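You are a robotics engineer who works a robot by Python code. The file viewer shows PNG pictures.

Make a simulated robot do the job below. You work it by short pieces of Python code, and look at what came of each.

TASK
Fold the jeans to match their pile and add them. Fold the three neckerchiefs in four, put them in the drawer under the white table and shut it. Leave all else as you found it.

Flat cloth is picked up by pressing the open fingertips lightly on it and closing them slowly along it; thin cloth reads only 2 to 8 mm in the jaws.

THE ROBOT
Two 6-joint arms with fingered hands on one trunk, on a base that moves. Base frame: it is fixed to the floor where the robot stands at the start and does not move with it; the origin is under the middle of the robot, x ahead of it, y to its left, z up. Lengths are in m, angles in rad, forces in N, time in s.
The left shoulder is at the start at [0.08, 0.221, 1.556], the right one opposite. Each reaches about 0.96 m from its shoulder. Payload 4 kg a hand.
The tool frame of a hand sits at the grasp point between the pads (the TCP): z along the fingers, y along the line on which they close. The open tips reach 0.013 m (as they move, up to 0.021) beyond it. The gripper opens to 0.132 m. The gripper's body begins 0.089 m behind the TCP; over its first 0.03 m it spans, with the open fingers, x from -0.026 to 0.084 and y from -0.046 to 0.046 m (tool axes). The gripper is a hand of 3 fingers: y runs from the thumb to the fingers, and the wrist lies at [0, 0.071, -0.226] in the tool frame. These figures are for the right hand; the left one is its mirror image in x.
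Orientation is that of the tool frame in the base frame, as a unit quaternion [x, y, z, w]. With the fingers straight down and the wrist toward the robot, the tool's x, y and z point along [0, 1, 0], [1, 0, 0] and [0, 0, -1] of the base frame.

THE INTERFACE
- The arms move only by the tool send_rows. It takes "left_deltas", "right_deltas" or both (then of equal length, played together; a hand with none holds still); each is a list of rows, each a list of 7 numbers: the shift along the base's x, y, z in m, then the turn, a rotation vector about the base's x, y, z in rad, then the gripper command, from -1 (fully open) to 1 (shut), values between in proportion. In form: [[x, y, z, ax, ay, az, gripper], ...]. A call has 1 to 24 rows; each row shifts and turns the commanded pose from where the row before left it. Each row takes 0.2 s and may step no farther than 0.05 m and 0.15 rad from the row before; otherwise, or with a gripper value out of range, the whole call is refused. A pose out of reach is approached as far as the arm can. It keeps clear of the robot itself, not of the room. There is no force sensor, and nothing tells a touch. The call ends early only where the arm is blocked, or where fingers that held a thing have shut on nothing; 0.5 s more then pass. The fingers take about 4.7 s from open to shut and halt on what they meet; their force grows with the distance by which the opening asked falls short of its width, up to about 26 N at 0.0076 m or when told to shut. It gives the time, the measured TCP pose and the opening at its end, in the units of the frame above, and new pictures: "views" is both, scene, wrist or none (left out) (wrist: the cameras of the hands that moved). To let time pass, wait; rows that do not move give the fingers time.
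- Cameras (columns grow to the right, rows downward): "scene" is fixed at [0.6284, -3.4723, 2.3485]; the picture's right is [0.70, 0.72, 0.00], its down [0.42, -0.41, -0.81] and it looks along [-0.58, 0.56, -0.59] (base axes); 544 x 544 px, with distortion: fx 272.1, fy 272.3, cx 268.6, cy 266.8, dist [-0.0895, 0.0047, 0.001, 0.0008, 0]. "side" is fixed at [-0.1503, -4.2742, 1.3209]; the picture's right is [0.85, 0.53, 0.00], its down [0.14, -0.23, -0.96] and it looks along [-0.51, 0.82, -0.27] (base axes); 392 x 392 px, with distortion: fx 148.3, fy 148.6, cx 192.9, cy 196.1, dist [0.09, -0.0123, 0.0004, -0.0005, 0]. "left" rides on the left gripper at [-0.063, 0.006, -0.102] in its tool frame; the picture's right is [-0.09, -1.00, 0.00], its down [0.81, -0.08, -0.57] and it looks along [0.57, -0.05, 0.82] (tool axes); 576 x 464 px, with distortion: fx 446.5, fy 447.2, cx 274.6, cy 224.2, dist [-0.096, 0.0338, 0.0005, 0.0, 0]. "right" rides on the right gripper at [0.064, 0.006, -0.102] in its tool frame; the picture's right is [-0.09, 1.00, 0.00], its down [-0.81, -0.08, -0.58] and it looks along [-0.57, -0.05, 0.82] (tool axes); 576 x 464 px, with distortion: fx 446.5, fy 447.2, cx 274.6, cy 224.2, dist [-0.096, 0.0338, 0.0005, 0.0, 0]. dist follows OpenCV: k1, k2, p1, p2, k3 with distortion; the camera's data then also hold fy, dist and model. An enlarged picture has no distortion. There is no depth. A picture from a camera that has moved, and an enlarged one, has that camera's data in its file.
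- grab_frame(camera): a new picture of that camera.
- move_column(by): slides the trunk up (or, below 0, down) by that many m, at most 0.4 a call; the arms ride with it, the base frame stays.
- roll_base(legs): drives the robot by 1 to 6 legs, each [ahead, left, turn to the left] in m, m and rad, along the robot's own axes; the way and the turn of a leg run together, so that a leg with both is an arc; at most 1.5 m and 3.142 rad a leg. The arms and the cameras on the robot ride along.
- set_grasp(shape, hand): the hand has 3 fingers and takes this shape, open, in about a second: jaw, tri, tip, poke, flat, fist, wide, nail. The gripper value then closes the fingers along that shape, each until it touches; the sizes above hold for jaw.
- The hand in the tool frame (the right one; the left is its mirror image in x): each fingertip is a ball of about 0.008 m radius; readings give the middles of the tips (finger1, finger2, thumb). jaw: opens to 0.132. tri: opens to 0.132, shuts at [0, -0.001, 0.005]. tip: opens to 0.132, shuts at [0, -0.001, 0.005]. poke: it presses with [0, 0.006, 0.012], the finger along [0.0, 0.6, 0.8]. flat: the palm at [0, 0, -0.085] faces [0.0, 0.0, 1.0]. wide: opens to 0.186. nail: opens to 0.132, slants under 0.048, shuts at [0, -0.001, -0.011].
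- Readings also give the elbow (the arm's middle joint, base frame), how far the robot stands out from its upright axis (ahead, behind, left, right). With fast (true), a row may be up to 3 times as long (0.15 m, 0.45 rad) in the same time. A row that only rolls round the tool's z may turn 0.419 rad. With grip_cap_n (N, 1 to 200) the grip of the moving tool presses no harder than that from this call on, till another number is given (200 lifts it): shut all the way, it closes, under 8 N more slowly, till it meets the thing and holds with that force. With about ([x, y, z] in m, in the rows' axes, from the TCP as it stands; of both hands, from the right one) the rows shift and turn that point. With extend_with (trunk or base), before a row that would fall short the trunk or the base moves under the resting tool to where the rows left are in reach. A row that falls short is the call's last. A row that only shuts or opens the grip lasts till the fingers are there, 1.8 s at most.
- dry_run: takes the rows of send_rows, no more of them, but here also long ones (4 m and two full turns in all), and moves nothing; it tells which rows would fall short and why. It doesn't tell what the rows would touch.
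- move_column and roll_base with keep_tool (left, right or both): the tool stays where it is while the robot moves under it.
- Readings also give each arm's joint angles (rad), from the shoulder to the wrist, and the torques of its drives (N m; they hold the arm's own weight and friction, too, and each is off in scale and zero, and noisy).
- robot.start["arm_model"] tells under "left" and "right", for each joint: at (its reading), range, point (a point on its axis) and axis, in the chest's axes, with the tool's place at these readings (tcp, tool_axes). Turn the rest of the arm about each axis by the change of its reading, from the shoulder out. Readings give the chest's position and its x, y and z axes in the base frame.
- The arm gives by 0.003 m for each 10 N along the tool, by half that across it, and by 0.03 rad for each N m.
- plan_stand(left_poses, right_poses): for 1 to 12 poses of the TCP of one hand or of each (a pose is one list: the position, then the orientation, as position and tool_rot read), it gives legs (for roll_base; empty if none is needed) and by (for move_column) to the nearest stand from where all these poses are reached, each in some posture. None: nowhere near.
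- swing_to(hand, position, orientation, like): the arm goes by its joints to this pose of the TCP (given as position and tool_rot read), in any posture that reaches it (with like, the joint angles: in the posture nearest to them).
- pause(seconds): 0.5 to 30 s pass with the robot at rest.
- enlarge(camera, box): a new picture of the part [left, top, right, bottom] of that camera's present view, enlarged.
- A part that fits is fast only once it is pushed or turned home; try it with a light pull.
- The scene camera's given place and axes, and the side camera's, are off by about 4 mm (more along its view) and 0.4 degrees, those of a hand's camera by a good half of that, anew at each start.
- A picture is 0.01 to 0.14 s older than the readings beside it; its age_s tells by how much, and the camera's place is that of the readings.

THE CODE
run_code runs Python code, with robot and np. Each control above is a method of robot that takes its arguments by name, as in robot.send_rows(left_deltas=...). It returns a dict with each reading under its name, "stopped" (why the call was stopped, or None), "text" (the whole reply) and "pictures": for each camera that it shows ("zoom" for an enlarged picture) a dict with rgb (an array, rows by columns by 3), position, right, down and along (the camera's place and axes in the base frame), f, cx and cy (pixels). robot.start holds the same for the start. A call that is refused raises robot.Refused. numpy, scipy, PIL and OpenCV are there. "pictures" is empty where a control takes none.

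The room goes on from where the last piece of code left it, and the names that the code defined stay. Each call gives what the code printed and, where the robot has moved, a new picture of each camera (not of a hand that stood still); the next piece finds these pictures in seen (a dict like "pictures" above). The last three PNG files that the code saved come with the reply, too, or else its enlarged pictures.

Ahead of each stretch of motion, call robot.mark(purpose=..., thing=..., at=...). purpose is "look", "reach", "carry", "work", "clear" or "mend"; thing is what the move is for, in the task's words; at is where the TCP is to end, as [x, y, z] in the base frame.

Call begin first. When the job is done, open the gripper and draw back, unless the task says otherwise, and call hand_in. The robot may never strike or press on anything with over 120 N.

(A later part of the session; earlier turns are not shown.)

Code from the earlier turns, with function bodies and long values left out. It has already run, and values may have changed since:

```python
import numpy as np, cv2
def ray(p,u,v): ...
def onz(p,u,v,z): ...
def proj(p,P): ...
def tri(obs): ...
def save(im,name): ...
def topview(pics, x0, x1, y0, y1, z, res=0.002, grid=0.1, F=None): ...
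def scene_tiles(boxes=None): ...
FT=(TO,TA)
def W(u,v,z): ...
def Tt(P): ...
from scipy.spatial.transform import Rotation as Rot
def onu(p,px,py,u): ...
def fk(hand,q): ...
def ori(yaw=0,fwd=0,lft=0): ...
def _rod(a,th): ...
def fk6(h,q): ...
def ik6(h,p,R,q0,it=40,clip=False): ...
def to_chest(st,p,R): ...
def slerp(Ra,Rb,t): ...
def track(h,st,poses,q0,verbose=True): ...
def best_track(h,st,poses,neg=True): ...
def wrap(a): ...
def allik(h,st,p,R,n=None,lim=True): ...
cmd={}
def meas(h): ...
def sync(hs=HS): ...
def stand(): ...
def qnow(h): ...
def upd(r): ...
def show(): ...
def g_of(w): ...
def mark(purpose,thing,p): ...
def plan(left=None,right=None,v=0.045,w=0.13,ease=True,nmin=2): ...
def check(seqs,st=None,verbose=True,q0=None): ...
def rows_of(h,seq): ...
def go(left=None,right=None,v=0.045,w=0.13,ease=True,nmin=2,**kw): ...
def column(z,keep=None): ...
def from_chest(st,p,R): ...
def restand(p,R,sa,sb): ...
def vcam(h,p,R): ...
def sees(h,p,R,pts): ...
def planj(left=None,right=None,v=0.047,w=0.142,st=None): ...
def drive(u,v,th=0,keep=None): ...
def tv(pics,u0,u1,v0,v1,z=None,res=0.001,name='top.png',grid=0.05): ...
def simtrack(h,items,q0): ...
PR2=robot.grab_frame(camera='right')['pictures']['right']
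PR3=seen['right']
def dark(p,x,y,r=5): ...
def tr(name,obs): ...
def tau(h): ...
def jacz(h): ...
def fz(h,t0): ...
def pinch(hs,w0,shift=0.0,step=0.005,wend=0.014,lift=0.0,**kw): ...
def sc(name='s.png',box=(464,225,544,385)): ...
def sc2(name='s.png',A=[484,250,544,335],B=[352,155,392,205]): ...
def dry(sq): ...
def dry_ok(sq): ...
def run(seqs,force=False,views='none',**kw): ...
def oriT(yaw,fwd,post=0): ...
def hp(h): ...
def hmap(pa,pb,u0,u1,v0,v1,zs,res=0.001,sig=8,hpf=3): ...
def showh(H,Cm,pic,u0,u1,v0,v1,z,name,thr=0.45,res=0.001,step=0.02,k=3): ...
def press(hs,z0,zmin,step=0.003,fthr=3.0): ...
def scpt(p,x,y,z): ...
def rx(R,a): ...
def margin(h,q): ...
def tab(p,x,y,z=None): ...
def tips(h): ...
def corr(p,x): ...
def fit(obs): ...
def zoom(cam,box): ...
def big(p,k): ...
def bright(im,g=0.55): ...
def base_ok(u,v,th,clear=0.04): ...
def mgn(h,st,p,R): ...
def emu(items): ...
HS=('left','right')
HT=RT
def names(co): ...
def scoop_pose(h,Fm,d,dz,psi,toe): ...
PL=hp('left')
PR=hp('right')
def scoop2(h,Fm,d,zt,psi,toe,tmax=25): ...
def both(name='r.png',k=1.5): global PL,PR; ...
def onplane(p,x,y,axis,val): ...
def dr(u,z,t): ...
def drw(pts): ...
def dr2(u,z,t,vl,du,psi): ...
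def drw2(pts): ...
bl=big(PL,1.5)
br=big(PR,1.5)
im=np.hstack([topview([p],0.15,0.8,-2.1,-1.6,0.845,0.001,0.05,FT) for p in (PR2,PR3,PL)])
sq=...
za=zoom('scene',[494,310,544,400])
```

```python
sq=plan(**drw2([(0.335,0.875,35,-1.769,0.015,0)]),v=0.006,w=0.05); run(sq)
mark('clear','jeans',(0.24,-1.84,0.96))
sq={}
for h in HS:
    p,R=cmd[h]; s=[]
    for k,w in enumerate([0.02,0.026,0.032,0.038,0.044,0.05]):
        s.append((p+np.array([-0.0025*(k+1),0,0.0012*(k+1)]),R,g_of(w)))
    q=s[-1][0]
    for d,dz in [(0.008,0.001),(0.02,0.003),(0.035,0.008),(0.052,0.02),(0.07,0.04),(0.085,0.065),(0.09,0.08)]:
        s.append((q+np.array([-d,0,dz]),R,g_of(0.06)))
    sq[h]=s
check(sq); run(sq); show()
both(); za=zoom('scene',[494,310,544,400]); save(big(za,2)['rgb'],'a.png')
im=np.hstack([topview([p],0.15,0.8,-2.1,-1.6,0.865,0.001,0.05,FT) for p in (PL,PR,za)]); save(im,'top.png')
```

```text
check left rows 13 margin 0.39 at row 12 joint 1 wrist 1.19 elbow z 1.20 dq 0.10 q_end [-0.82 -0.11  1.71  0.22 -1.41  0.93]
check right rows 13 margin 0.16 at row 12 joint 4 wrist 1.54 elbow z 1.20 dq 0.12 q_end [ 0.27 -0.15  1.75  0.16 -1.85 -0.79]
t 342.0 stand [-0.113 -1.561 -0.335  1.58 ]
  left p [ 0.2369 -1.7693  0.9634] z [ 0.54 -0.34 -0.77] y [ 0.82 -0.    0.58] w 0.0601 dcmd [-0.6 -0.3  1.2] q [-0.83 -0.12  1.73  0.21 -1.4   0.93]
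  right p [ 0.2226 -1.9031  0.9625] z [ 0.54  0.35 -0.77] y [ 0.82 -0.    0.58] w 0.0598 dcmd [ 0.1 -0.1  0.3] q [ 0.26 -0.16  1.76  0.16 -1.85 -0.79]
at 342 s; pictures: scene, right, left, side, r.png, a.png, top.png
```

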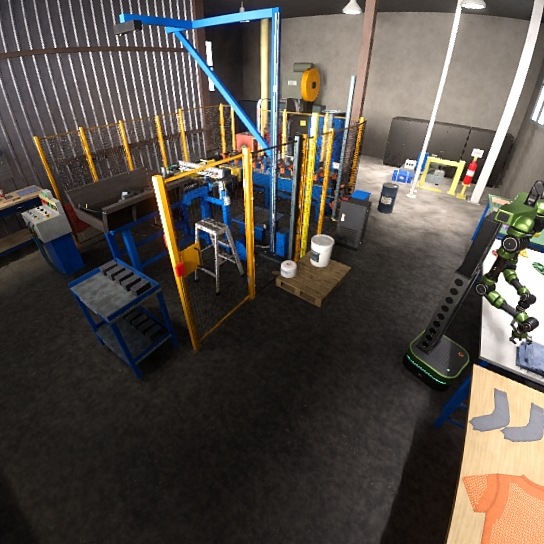

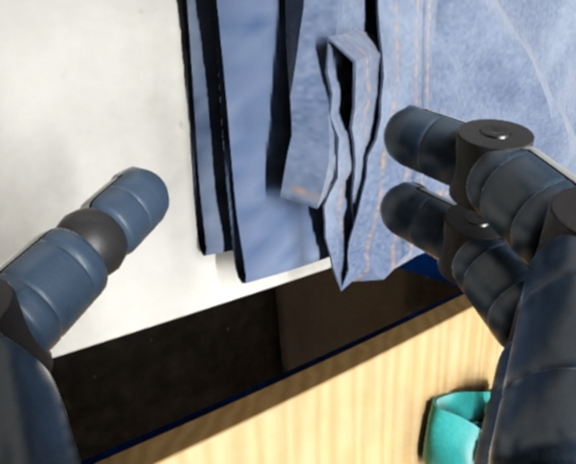

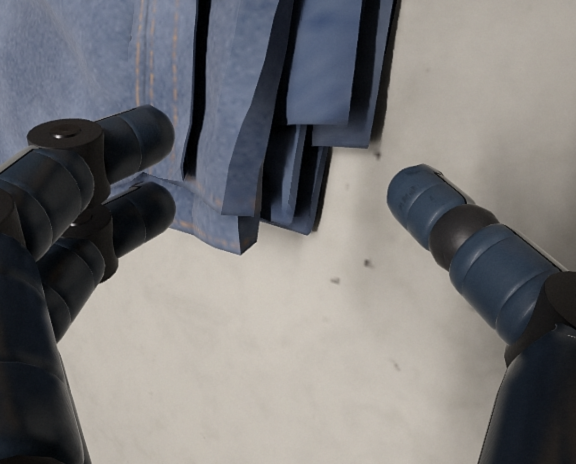

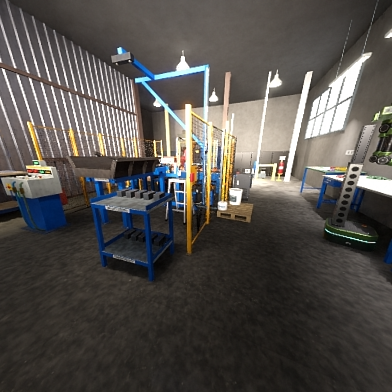

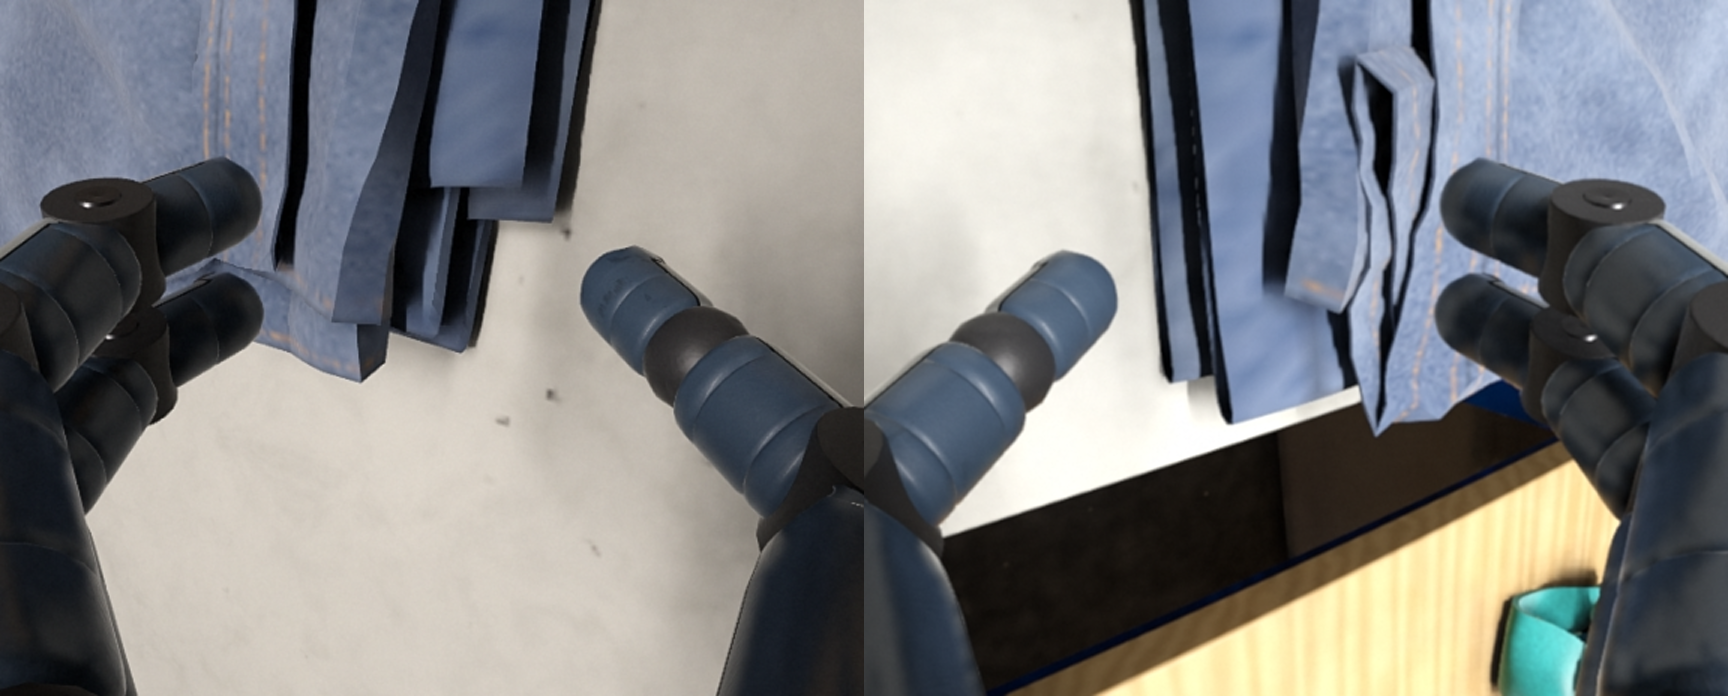

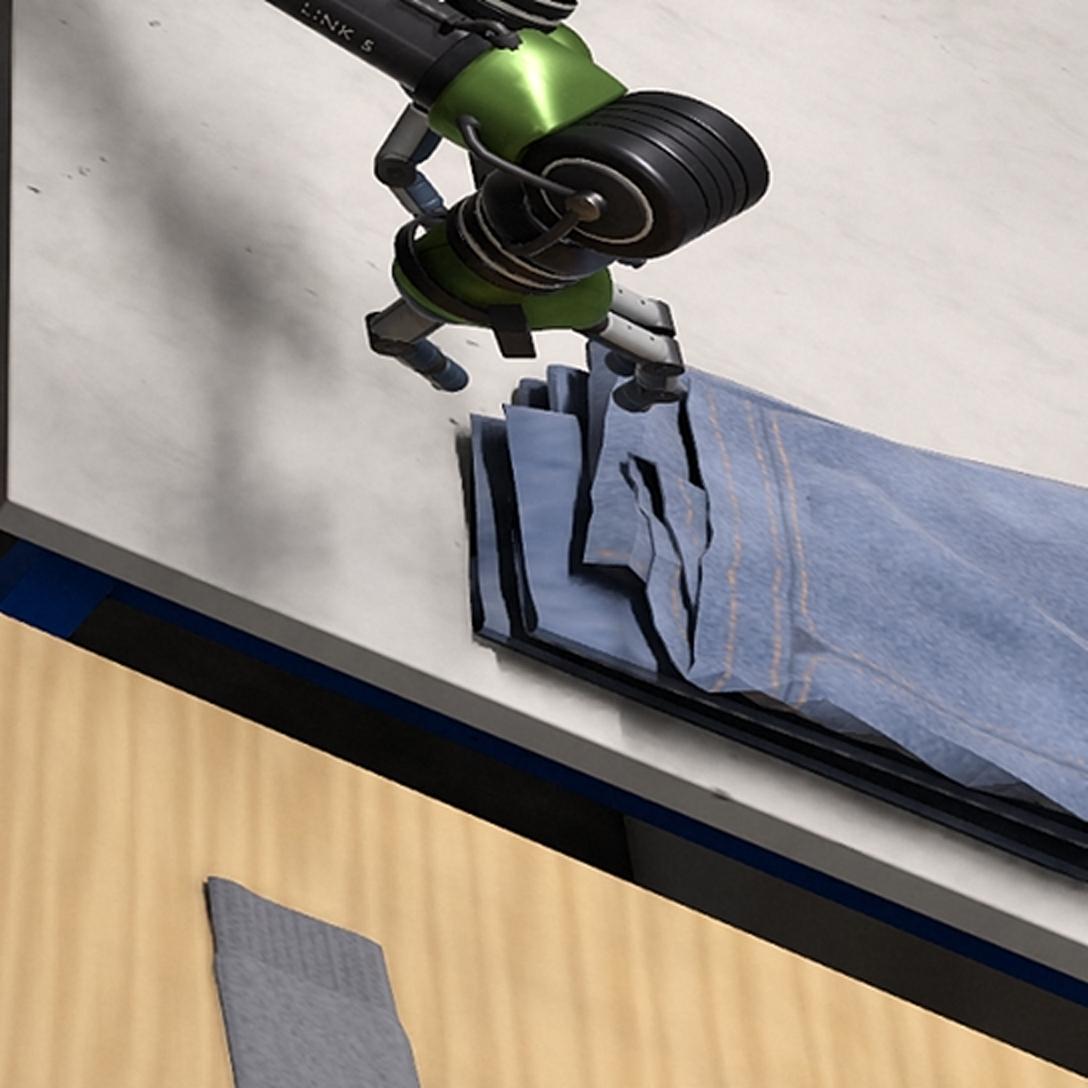

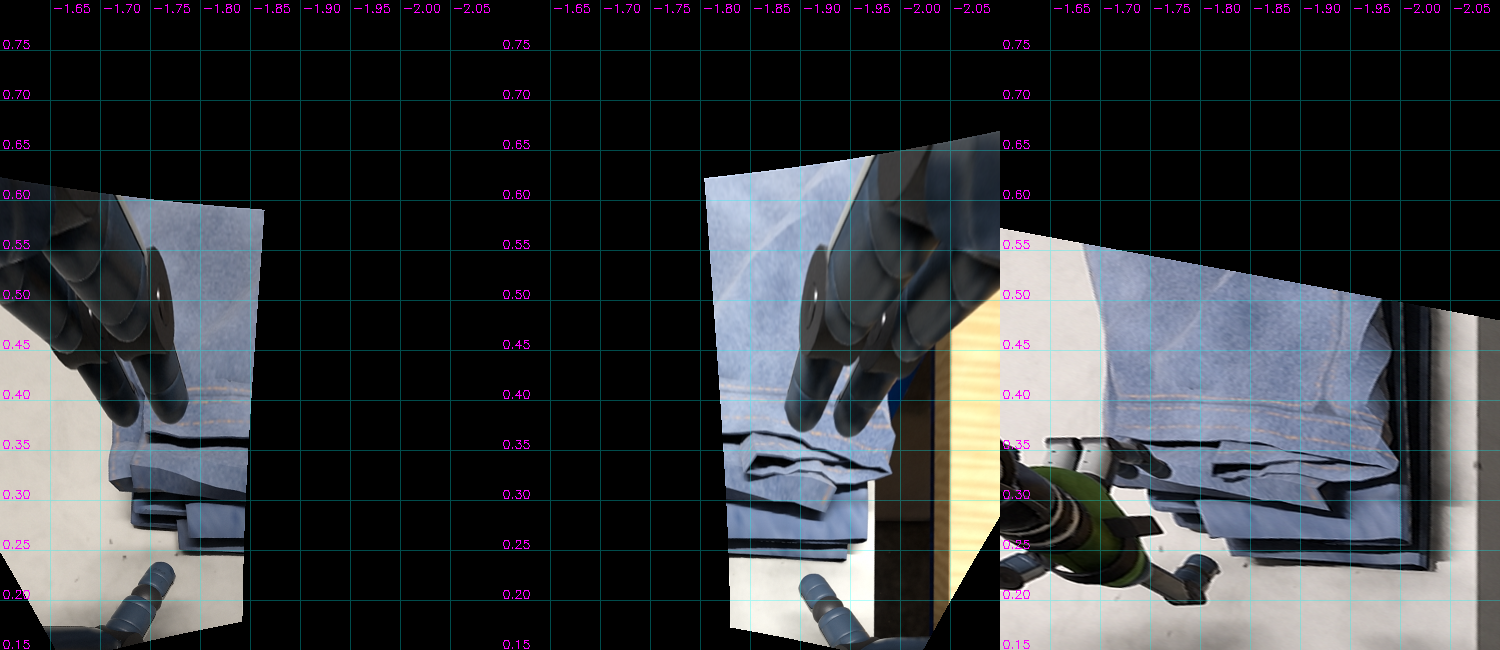

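```python
st=stand()
def relpose(st,x,y,z,R):
    Rz=Rot.from_euler('z',st[2]).as_matrix(); return np.array([st[0],st[1],0])+Rz@np.array([x,y,z]),Rz@R
for z,fw,x in [(1.05,10,0.42),(1.05,20,0.45),(1.1,20,0.45),(1.1,25,0.48),(1.15,25,0.48),(1.05,15,0.45)]:
    p,R=relpose(st,x,-0.2,z,ori(90,fw)); print(z,fw,x,mgn('right',st,p,R))
a={}
for h,s in (('left',1),('right',-1)):
    p,R=relpose(st,0.46,s*0.19,1.08,ori(-s*90,20)); a[h]=[(p,R,-1.0)]
sq=planj(**a); check(sq); print(dry(sq)['text'])
for h in HS: print(h,np.array([s[0] for s in sq[h]]).round(3)[::2])
```

```text
1.05 10 0.42 (np.float64(0.14482496507861575), array([-0.29685321, -0.16566948,  2.04351706, -0.75043033, -1.86230503,
       -1.44240474]))
1.05 20 0.45 (np.float64(0.2941980551853729), array([-0.30449531, -0.19129267,  2.03688977, -0.77317219, -1.71293194,
       -1.30751048]))
1.1 20 0.45 (np.float64(0.18611467218919464), array([-0.30442464, -0.15779046,  2.15592612, -0.7946099 , -1.82101533,
       -1.41731949]))
1.1 25 0.48 (np.float64(0.2743570294330231), array([-0.2932488 , -0.13381872,  2.11015974, -0.80085538, -1.73277297,
       -1.35512309]))
1.15 25 0.48 (np.float64(0.16663574090666944), array([-0.29319831, -0.08143823,  2.2144182 , -0.82585009, -1.84049426,
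       -1.47160189]))
1.05 15 0.45 (np.float64(0.22539777031499142), array([-0.28709994, -0.14017662,  2.00682219, -0.75800513, -1.78173223,
       -1.38804041]))
check left rows 17 margin 0.21 at row 16 joint 4 wrist 1.42 elbow z 1.20 dq 0.14 q_end [-0.32 -0.14  2.08 -0.79 -1.79 -1.36]
check right rows 17 margin 0.16 at row 0 joint 4 wrist 1.79 elbow z 1.20 dq 0.06 q_end [-0.33 -0.14  2.08 -0.79 -1.79 -1.36]
every row is in reach
left fingertips at the last pose, as now bent (base frame): [[1.155, -1.152, 1.072], [1.177, -1.155, 1.08], [1.176, -1.077, 1.077]]
right fingertips at the last pose, as now bent (base frame): [[1.115, -1.454, 1.071], [1.137, -1.457, 1.079], [1.116, -1.532, 1.076]]
left [[ 0.248 -1.769  0.968]
 [ 0.285 -1.764  0.992]
 [ 0.315 -1.753  1.013]
 [ 0.339 -1.734  1.029]
 [ 0.358 -1.706  1.041]
 [ 0.373 -1.67   1.051]
 [ 0.383 -1.626  1.059]
 [ 0.387 -1.575  1.07 ]
 [ 0.384 -1.533  1.08 ]]
right [[ 0.223 -1.902  0.964]
 [ 0.226 -1.901  0.97 ]
 [ 0.23  -1.9    0.979]
 [ 0.235 -1.899  0.991]
 [ 0.24  -1.899  1.005]
 [ 0.245 -1.898  1.021]
 [ 0.251 -1.896  1.041]
 [ 0.256 -1.894  1.062]
 [ 0.259 -1.892  1.08 ]]
at 342 s; pictures: scene, side
```

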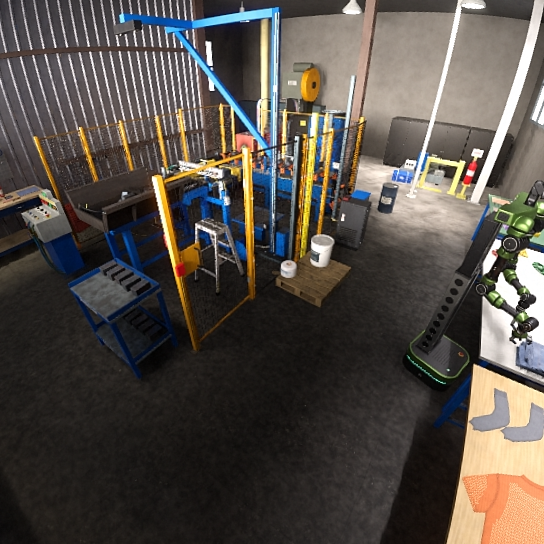

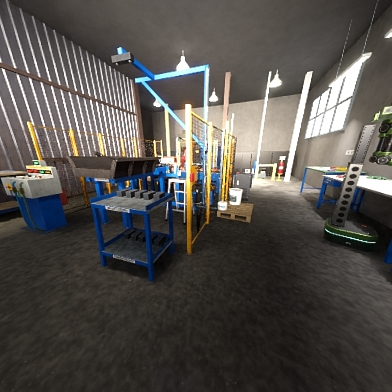

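```python
a={}
p,R=relpose(st,0.44,0.19,1.05,ori(-90,14)); a['left']=[(p,R,-1.0)]
p,R=relpose(st,0.44,-0.17,1.05,oriT(90,14,10)); a['right']=[(p,R,-1.0)]
mark('clear','jeans',a['right'][0][0])
sq=planj(**a); check(sq); run(sq); show()
both(); za=zoom('scene',[494,310,544,400])
im=np.hstack([topview([p],0.15,0.8,-2.1,-1.6,0.868,0.001,0.05,FT) for p in (PL,PR,za)]); save(im,'top.png')
```

```text
check left rows 17 margin 0.19 at row 16 joint 4 wrist 1.42 elbow z 1.20 dq 0.14 q_end [-0.32 -0.15  2.02 -0.76 -1.82 -1.38]
check right rows 17 margin 0.17 at row 0 joint 4 wrist 1.73 elbow z 1.20 dq 0.06 q_end [-0.36 -0.17  2.04 -0.74 -1.73 -1.47]
t 346.1 stand [-0.113 -1.561 -0.335  1.58 ]
  left p [ 0.3649 -1.5262  1.0512] z [ 0.23 -0.08 -0.97] y [-0.33 -0.94  0.  ] w 0.132 dcmd [-0.6  0.2  1.2] q [-0.32 -0.16  2.04 -0.76 -1.82 -1.38]
  right p [ 0.2469 -1.8666  1.0496] z [ 0.24 -0.04 -0.97] y [0.16 0.99 0.  ] w 0.1304 dcmd [-0.2 -0.2 -0.4] q [-0.37 -0.17  2.04 -0.74 -1.74 -1.46]
at 346 s; pictures: scene, right, left, side, r.png, top.png
```

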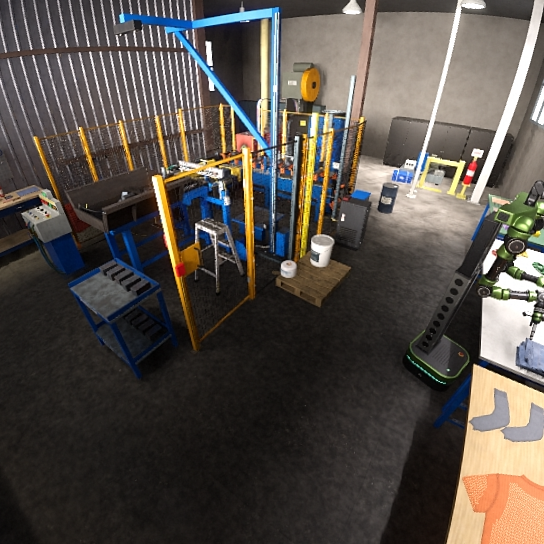

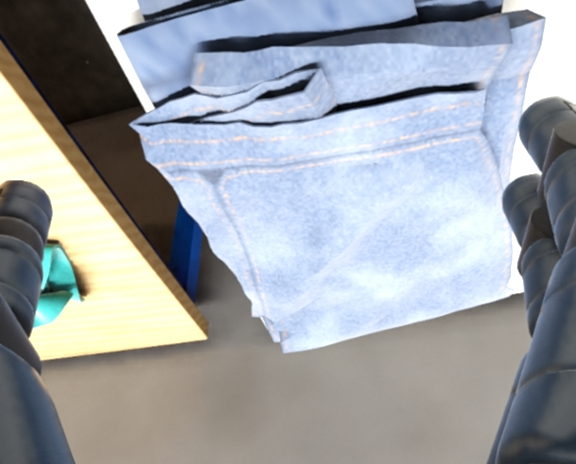

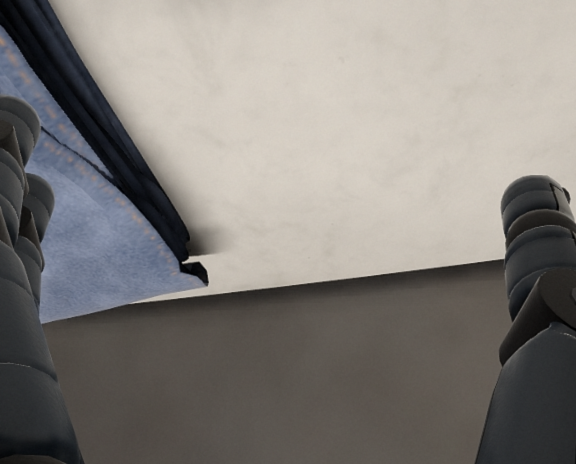

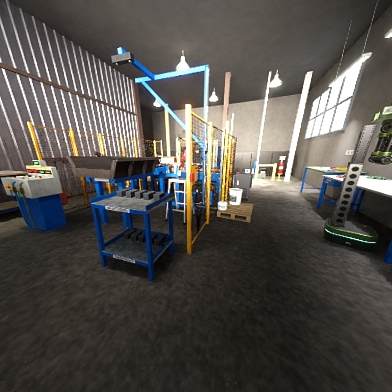

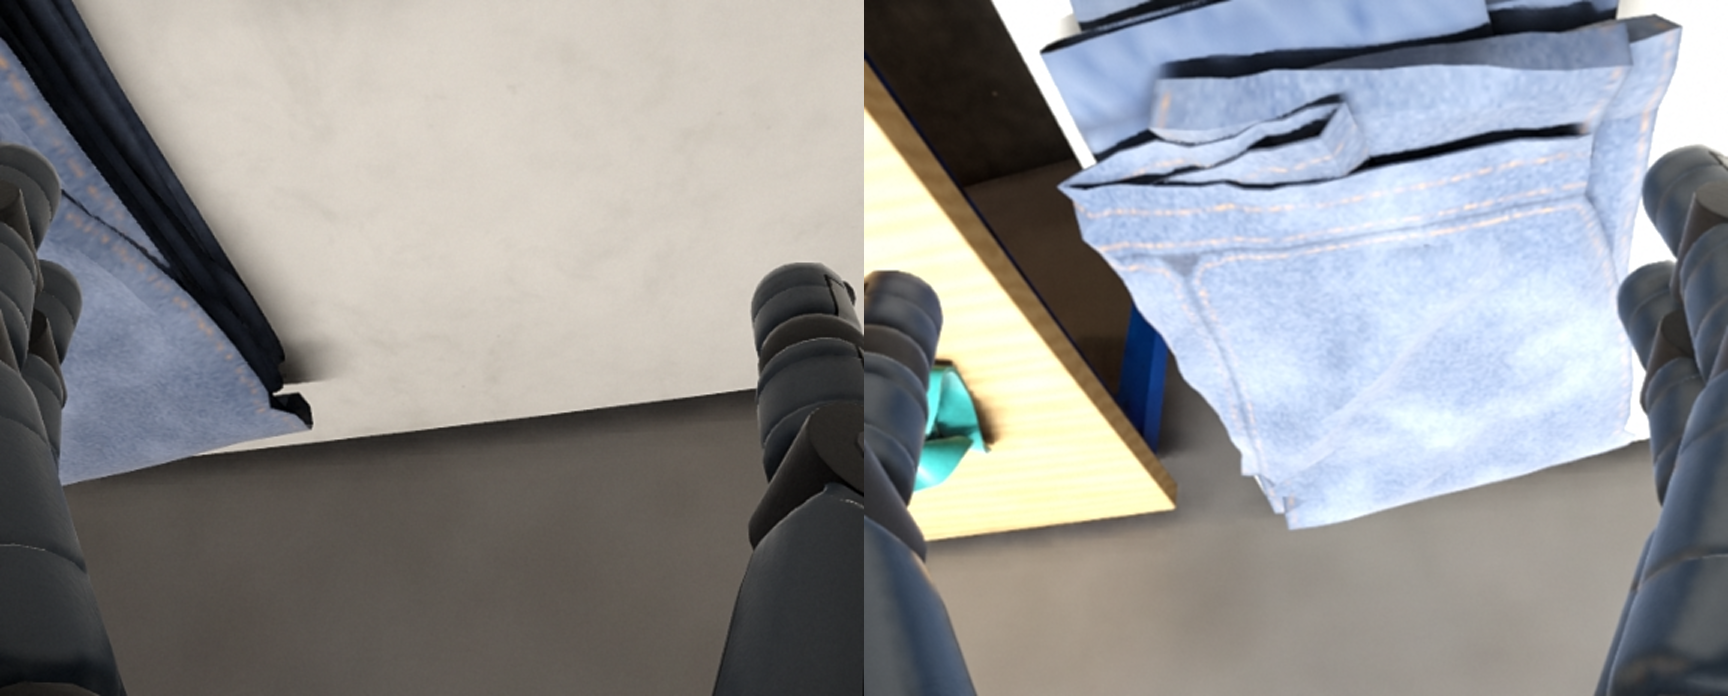

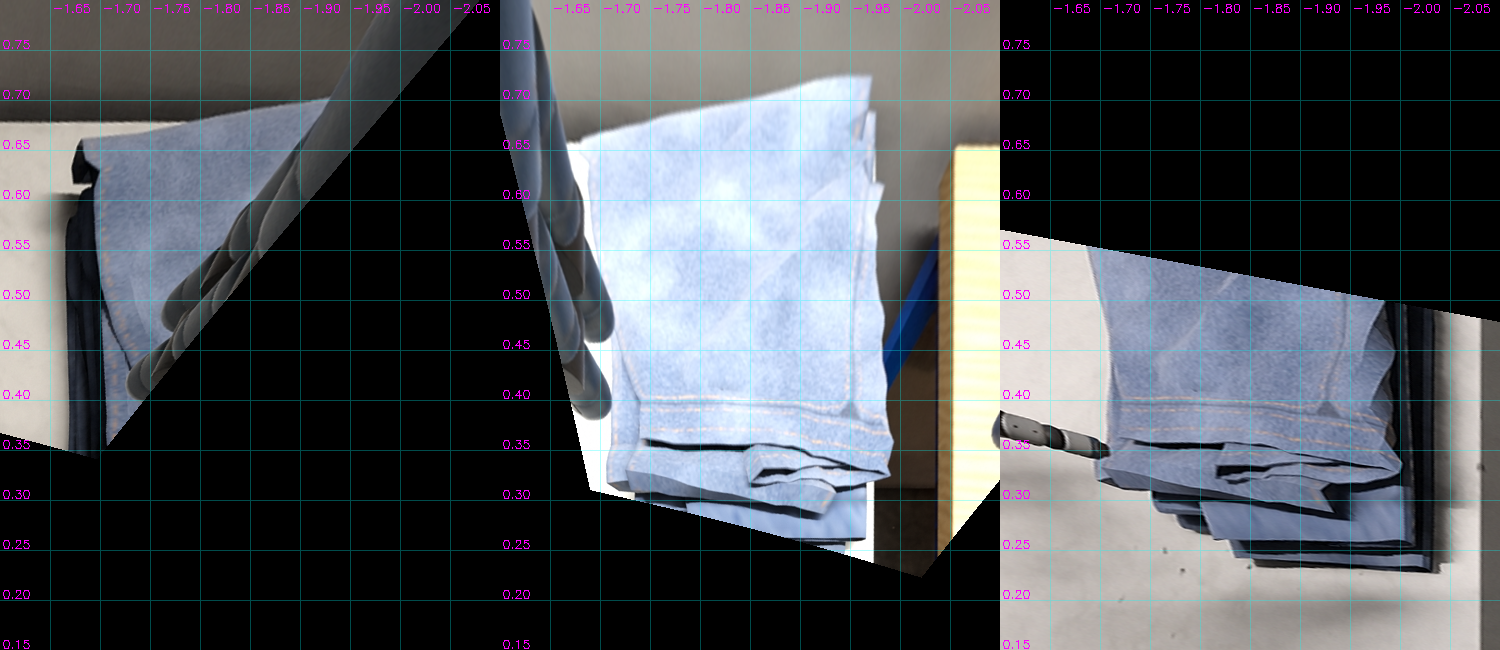

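```python
PJL,PJR=PL,PR
bl=big(PL,1.5); br=big(PR,1.5)
zl=zoom('left',[150,220,250,320]); zr=zoom('right',[470,240,570,340])
save(np.hstack([cv2.resize(i['rgb'],(800,800)) for i in (zl,zr)]),'r.png'); print(zl['rgb'].shape)
tr('far left top',[(bl,311,429),(br,1645-864,440)])
for z in (0.87,0.88,0.89): print(z,'far right',tab(br,1290-864,528,z).round(3),'far mid',tab(br,1450-864,488,z).round(3),'L: ',tab(bl,100,475,z).round(3))
print('pile far left bottom',tab(bl,285,360,0.81).round(3),'pile top',tab(bl,283,388,0.84).round(3))
```

```text
(461, 576, 3)
far left top [ 0.647  -1.6739  0.8764] [0.0014, 0.0014]
0.87 far right [ 0.717 -1.969  0.87 ] far mid [ 0.685 -1.824  0.87 ] L:  [ 0.69 -1.88  0.87]
0.88 far right [ 0.696 -1.964  0.88 ] far mid [ 0.665 -1.825  0.88 ] L:  [ 0.674 -1.866  0.88 ]
0.89 far right [ 0.675 -1.959  0.89 ] far mid [ 0.645 -1.825  0.89 ] L:  [ 0.659 -1.851  0.89 ]
pile far left bottom [ 0.648 -1.705  0.81 ] pile top [ 0.645 -1.7    0.84 ]
at 346 s; pictures: r.png
```

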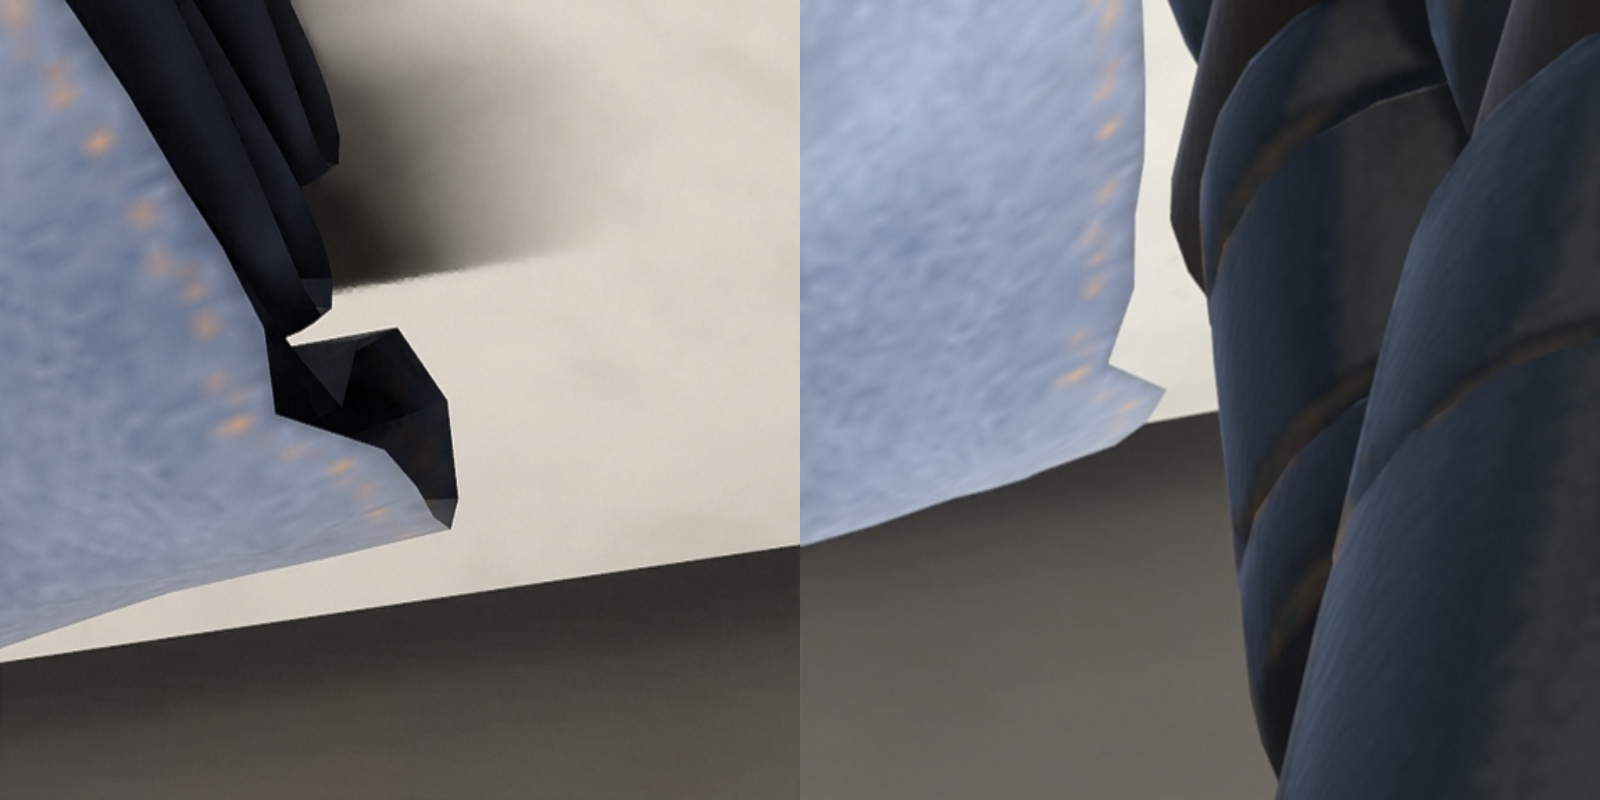

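```python
for nm,P_ in (('red',(0.22,-0.35,0.82)),('yellow',(0.39,-0.12,0.82)),('green',(0.65,-0.38,0.82))):
    print(nm,proj(seen['scene'],W(*P_)).round(0),proj(seen['side'],W(*P_)).round(0))
zr_=zoom('scene',[488,243,516,271]); zy_=zoom('scene',[500,235,528,263]); zg_=zoom('scene',[516,255,544,283])
save(np.hstack([zr_['rgb'],zy_['rgb'],zg_['rgb']]),'a.png')
zs_=zoom('side',[346,160,392,190]); save(big(zs_,3)['rgb'],'b.png')
```

```text
red [505. 255.] [345. 177.]
yellow [519. 250.] [350. 176.]
green [547. 269.] [378. 178.]
at 346 s; pictures: a.png, b.png
```

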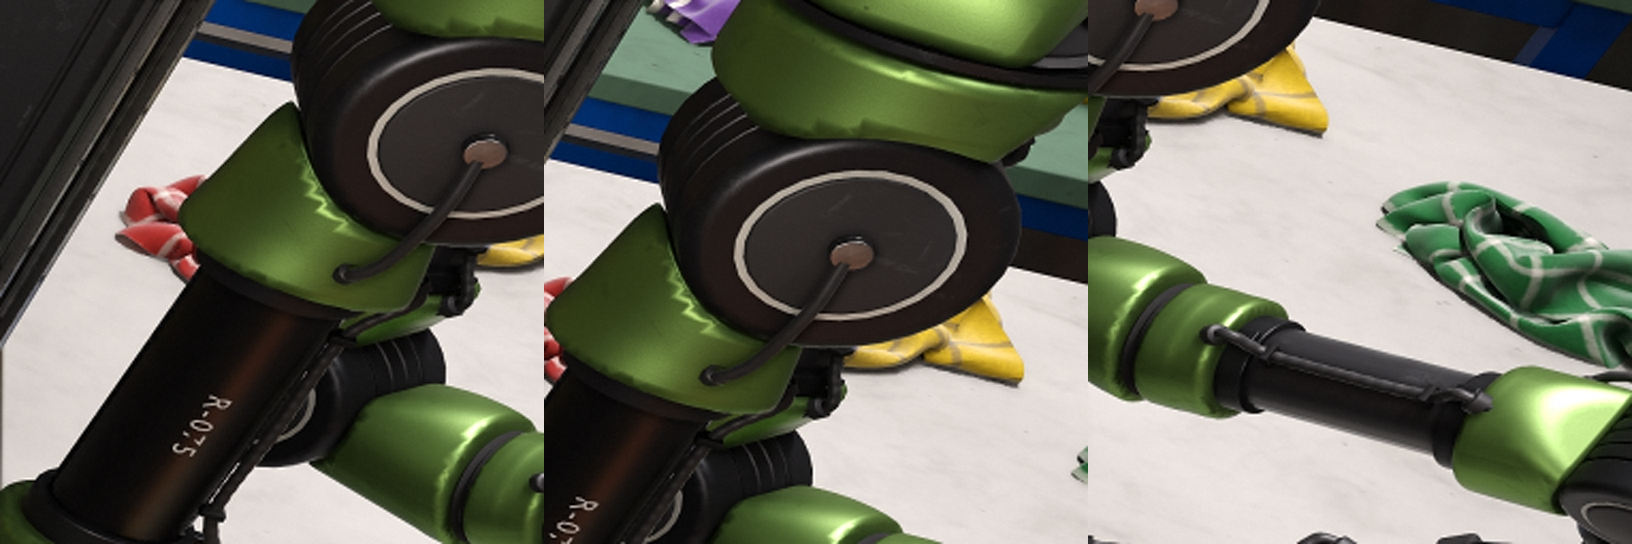

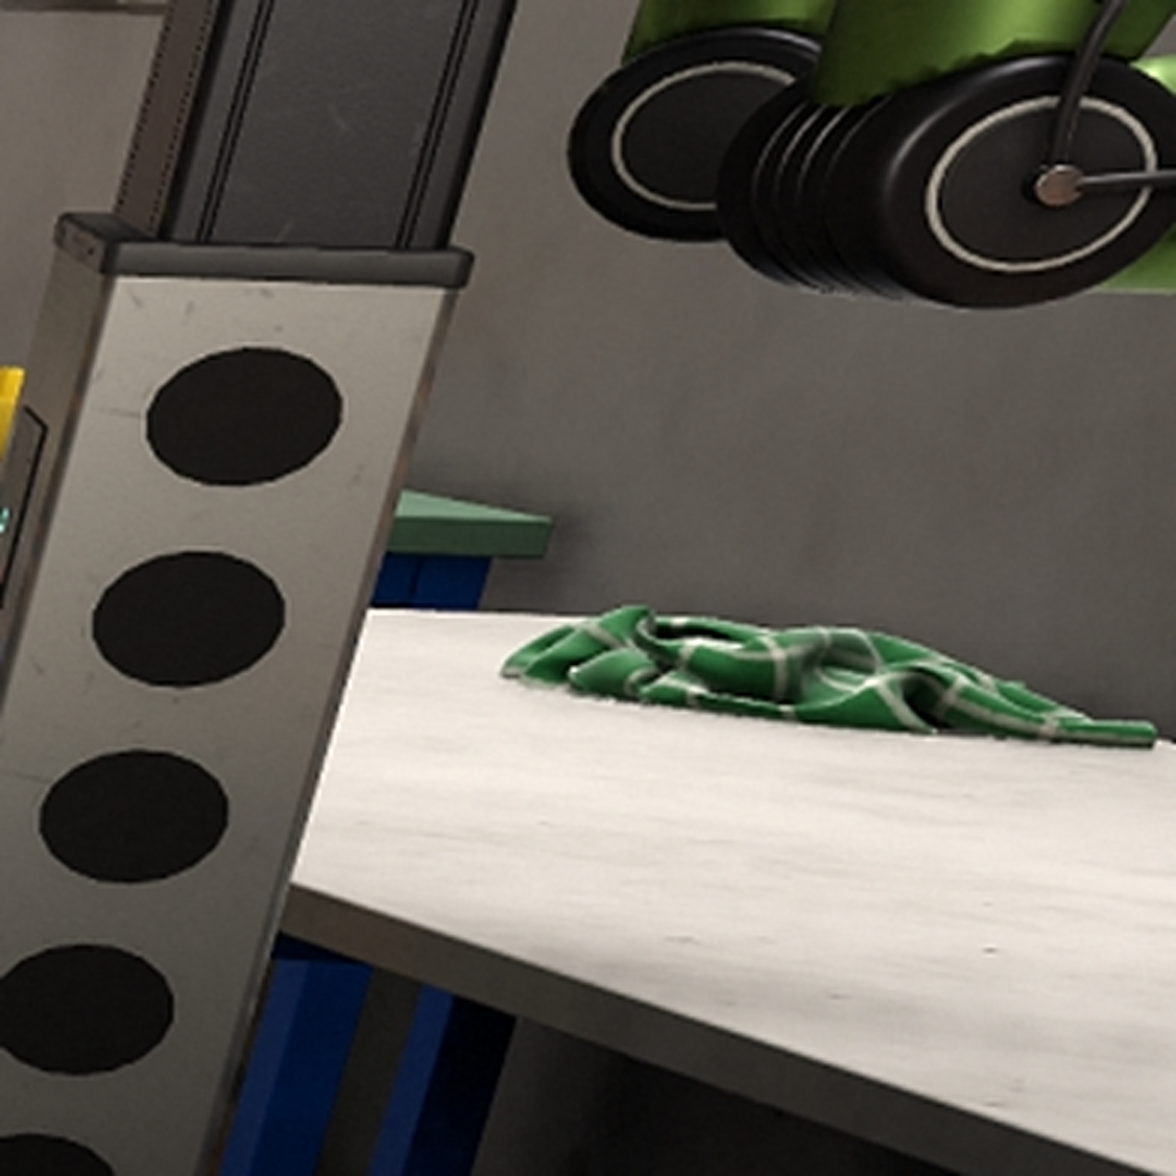

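```python
mark('reach','red neckerchief',(0.2,-0.35,0.9))
drive(-0.33,-0.53,0); show()
both()
PA_L,PA_R=PL,PR
zr_=zoom('scene',[490,241,520,271]); zy_=zoom('scene',[503,235,533,265]); zg_=zoom('scene',[516,255,544,283])
save(np.hstack([zr_['rgb'],zy_['rgb'],zg_['rgb']]),'a.png')
im=np.hstack([topview([p],0.0,0.8,-0.7,0.1,0.82,0.001,0.05,FT) for p in (PL,PR)]); save(im,'top.png')
```

```text
t 351.7 stand [-3.21e-01 -5.32e-01 -1.00e-03  1.58e+00]
  left p [ 0.1165 -0.3379  1.051 ] z [ 0.24 -0.   -0.97] y [ 0. -1.  0.] w 0.132 dcmd [0. 0. 0.] q [-0.32 -0.16  2.04 -0.76 -1.82 -1.38]
  right p [ 0.1174 -0.6977  1.0494] z [ 0.24  0.05 -0.97] y [-0.18  0.98  0.  ] w 0.1304 dcmd [0. 0. 0.] q [-0.37 -0.17  2.04 -0.74 -1.74 -1.46]
at 352 s; pictures: scene, right, left, side, r.png, a.png, top.png
```

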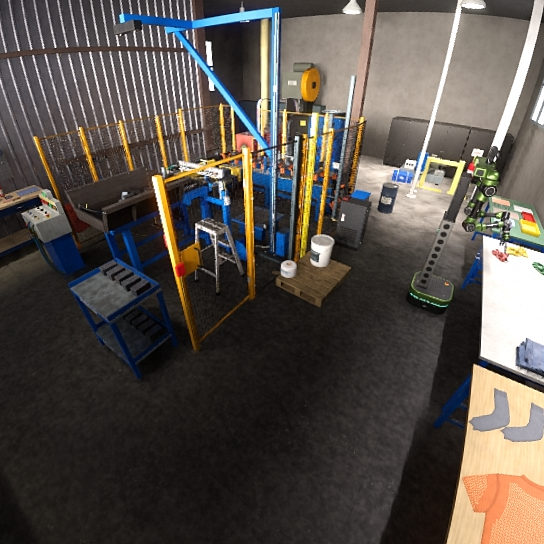

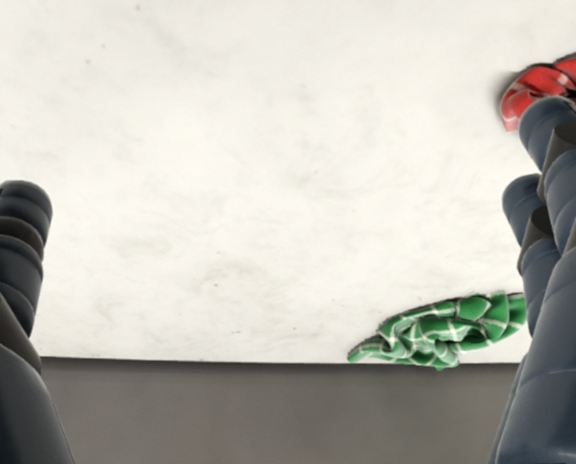

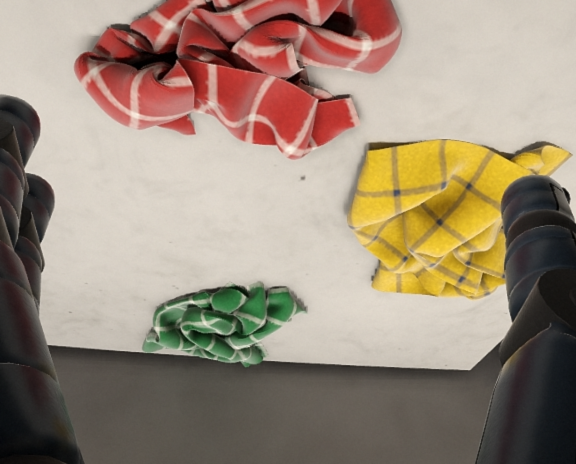

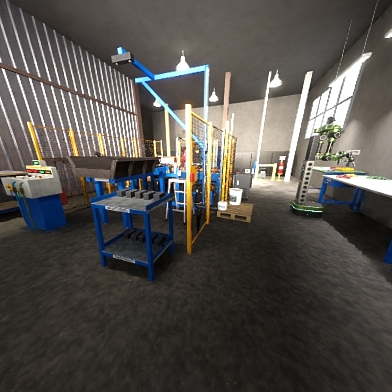

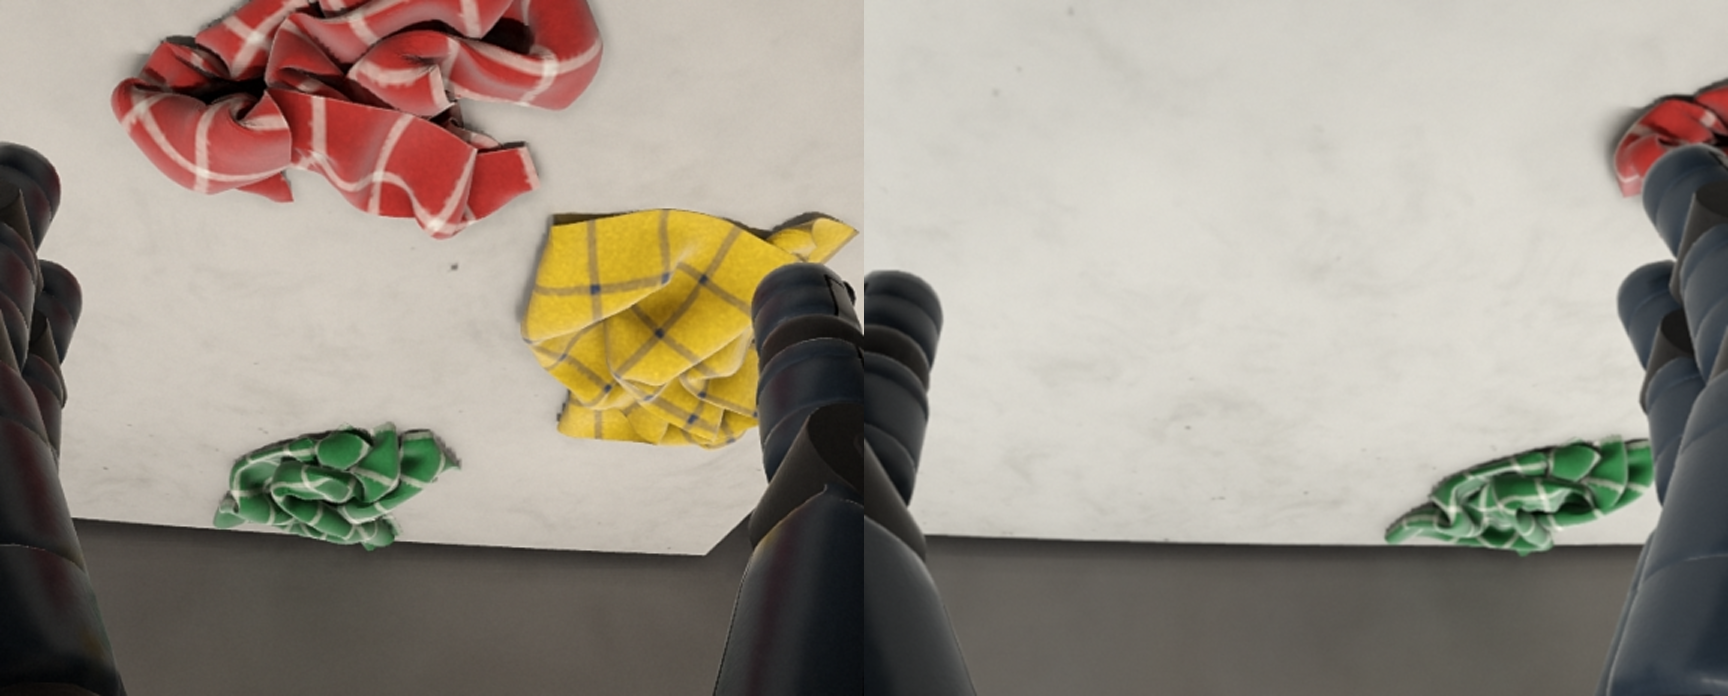

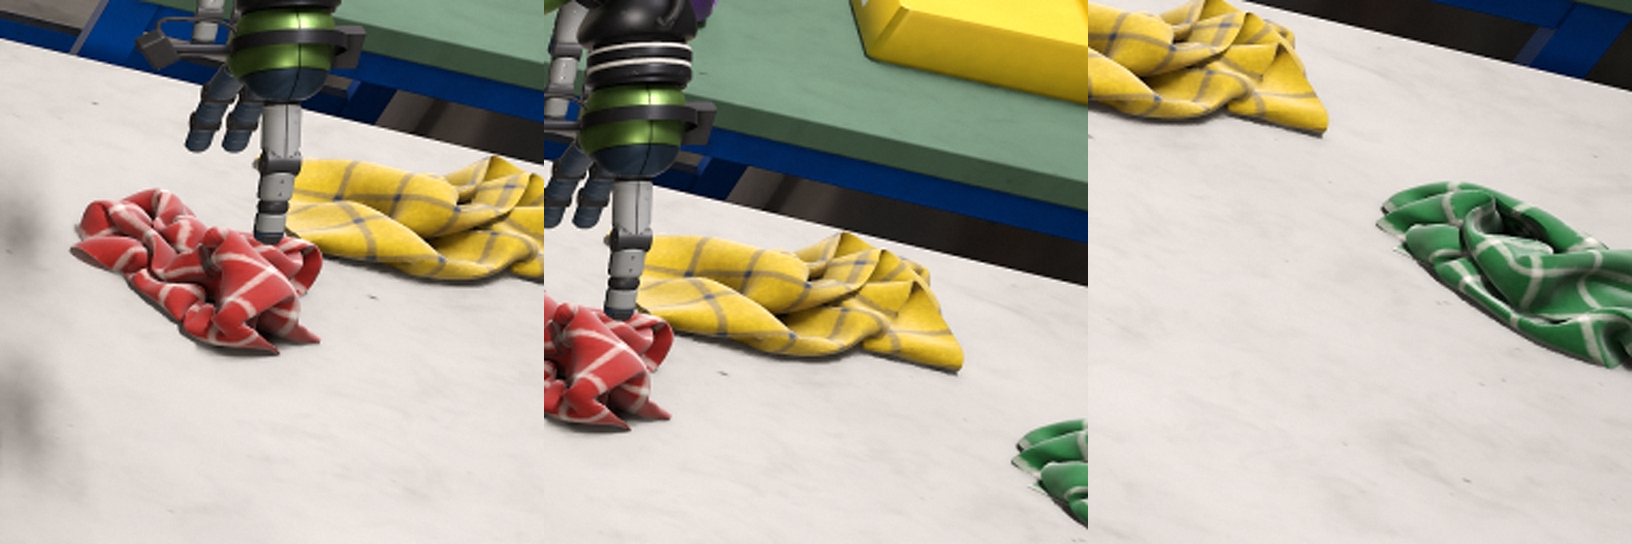

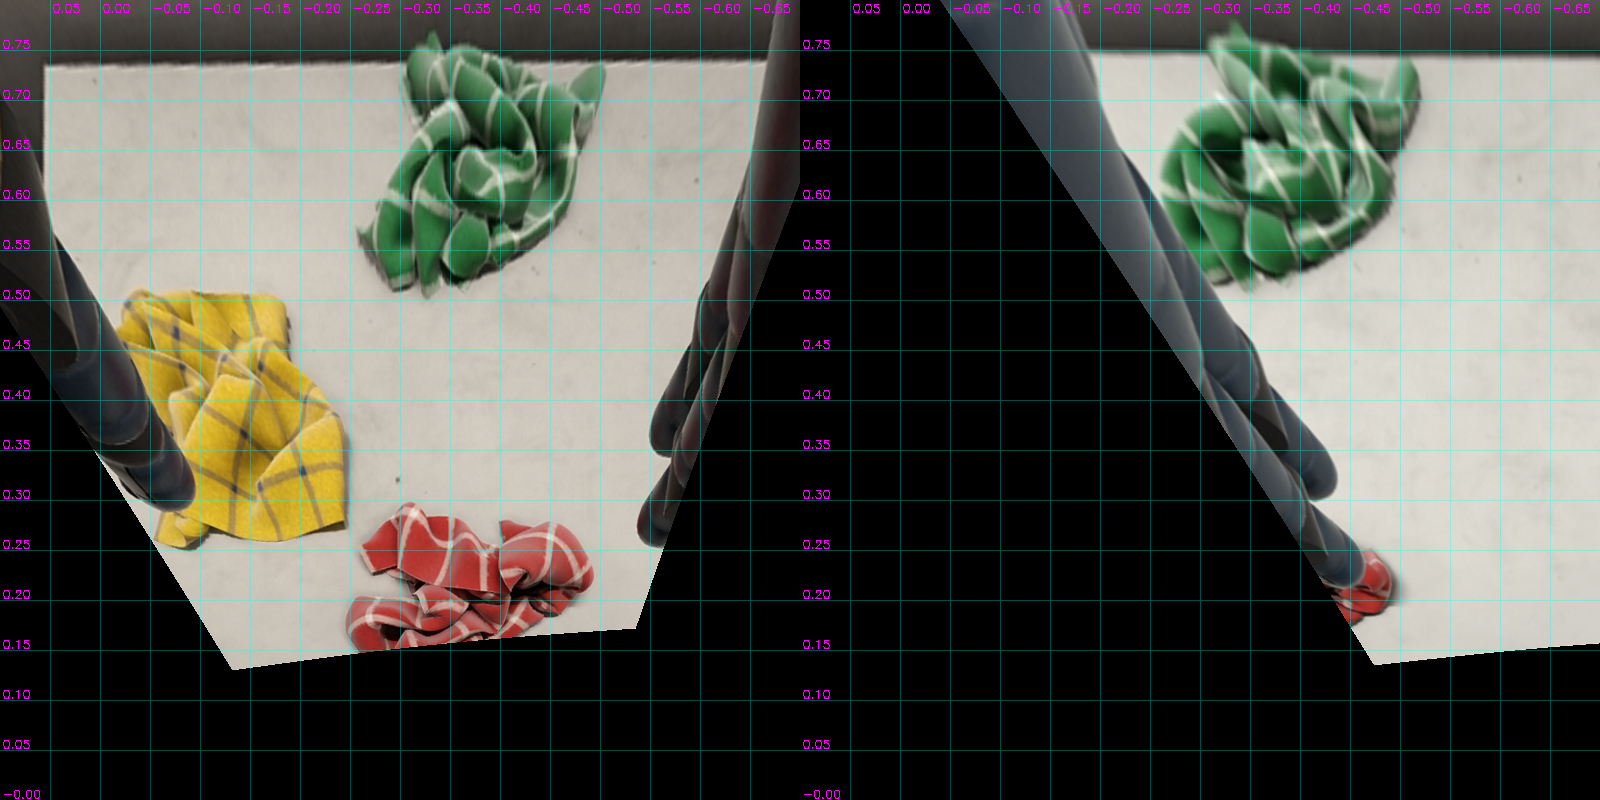

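```python
def tiles(cam,box,n=(2,2)):
    x0,y0,x1,y1=box; out=[]
    xs=np.linspace(x0,x1,n[0]+1); ys=np.linspace(y0,y1,n[1]+1)
    for i in range(n[0]):
        for j in range(n[1]):
            mx=(xs[1]-xs[0])*0.08; my=(ys[1]-ys[0])*0.08
            out.append(zoom(cam,[max(0,xs[i]-mx),max(0,ys[j]-my),xs[i+1]+mx,ys[j+1]+my]))
    return out
TR_=tiles('left',[70,0,410,170],(3,2)); TY_=tiles('left',[345,130,568,305],(2,2)); TG_=tiles('left',[138,275,315,372],(2,1))
save(topview(TR_,0.12,0.32,-0.52,-0.22,0.825,0.0002,0.05,FT),'red.png')
save(topview(TY_,0.22,0.54,-0.28,0.02,0.825,0.0003,0.05,FT),'yel.png')
save(topview(TG_,0.48,0.80,-0.54,-0.22,0.825,0.0003,0.05,FT),'grn.png')
```

```text
at 352 s; pictures: red.png, yel.png, grn.png
```

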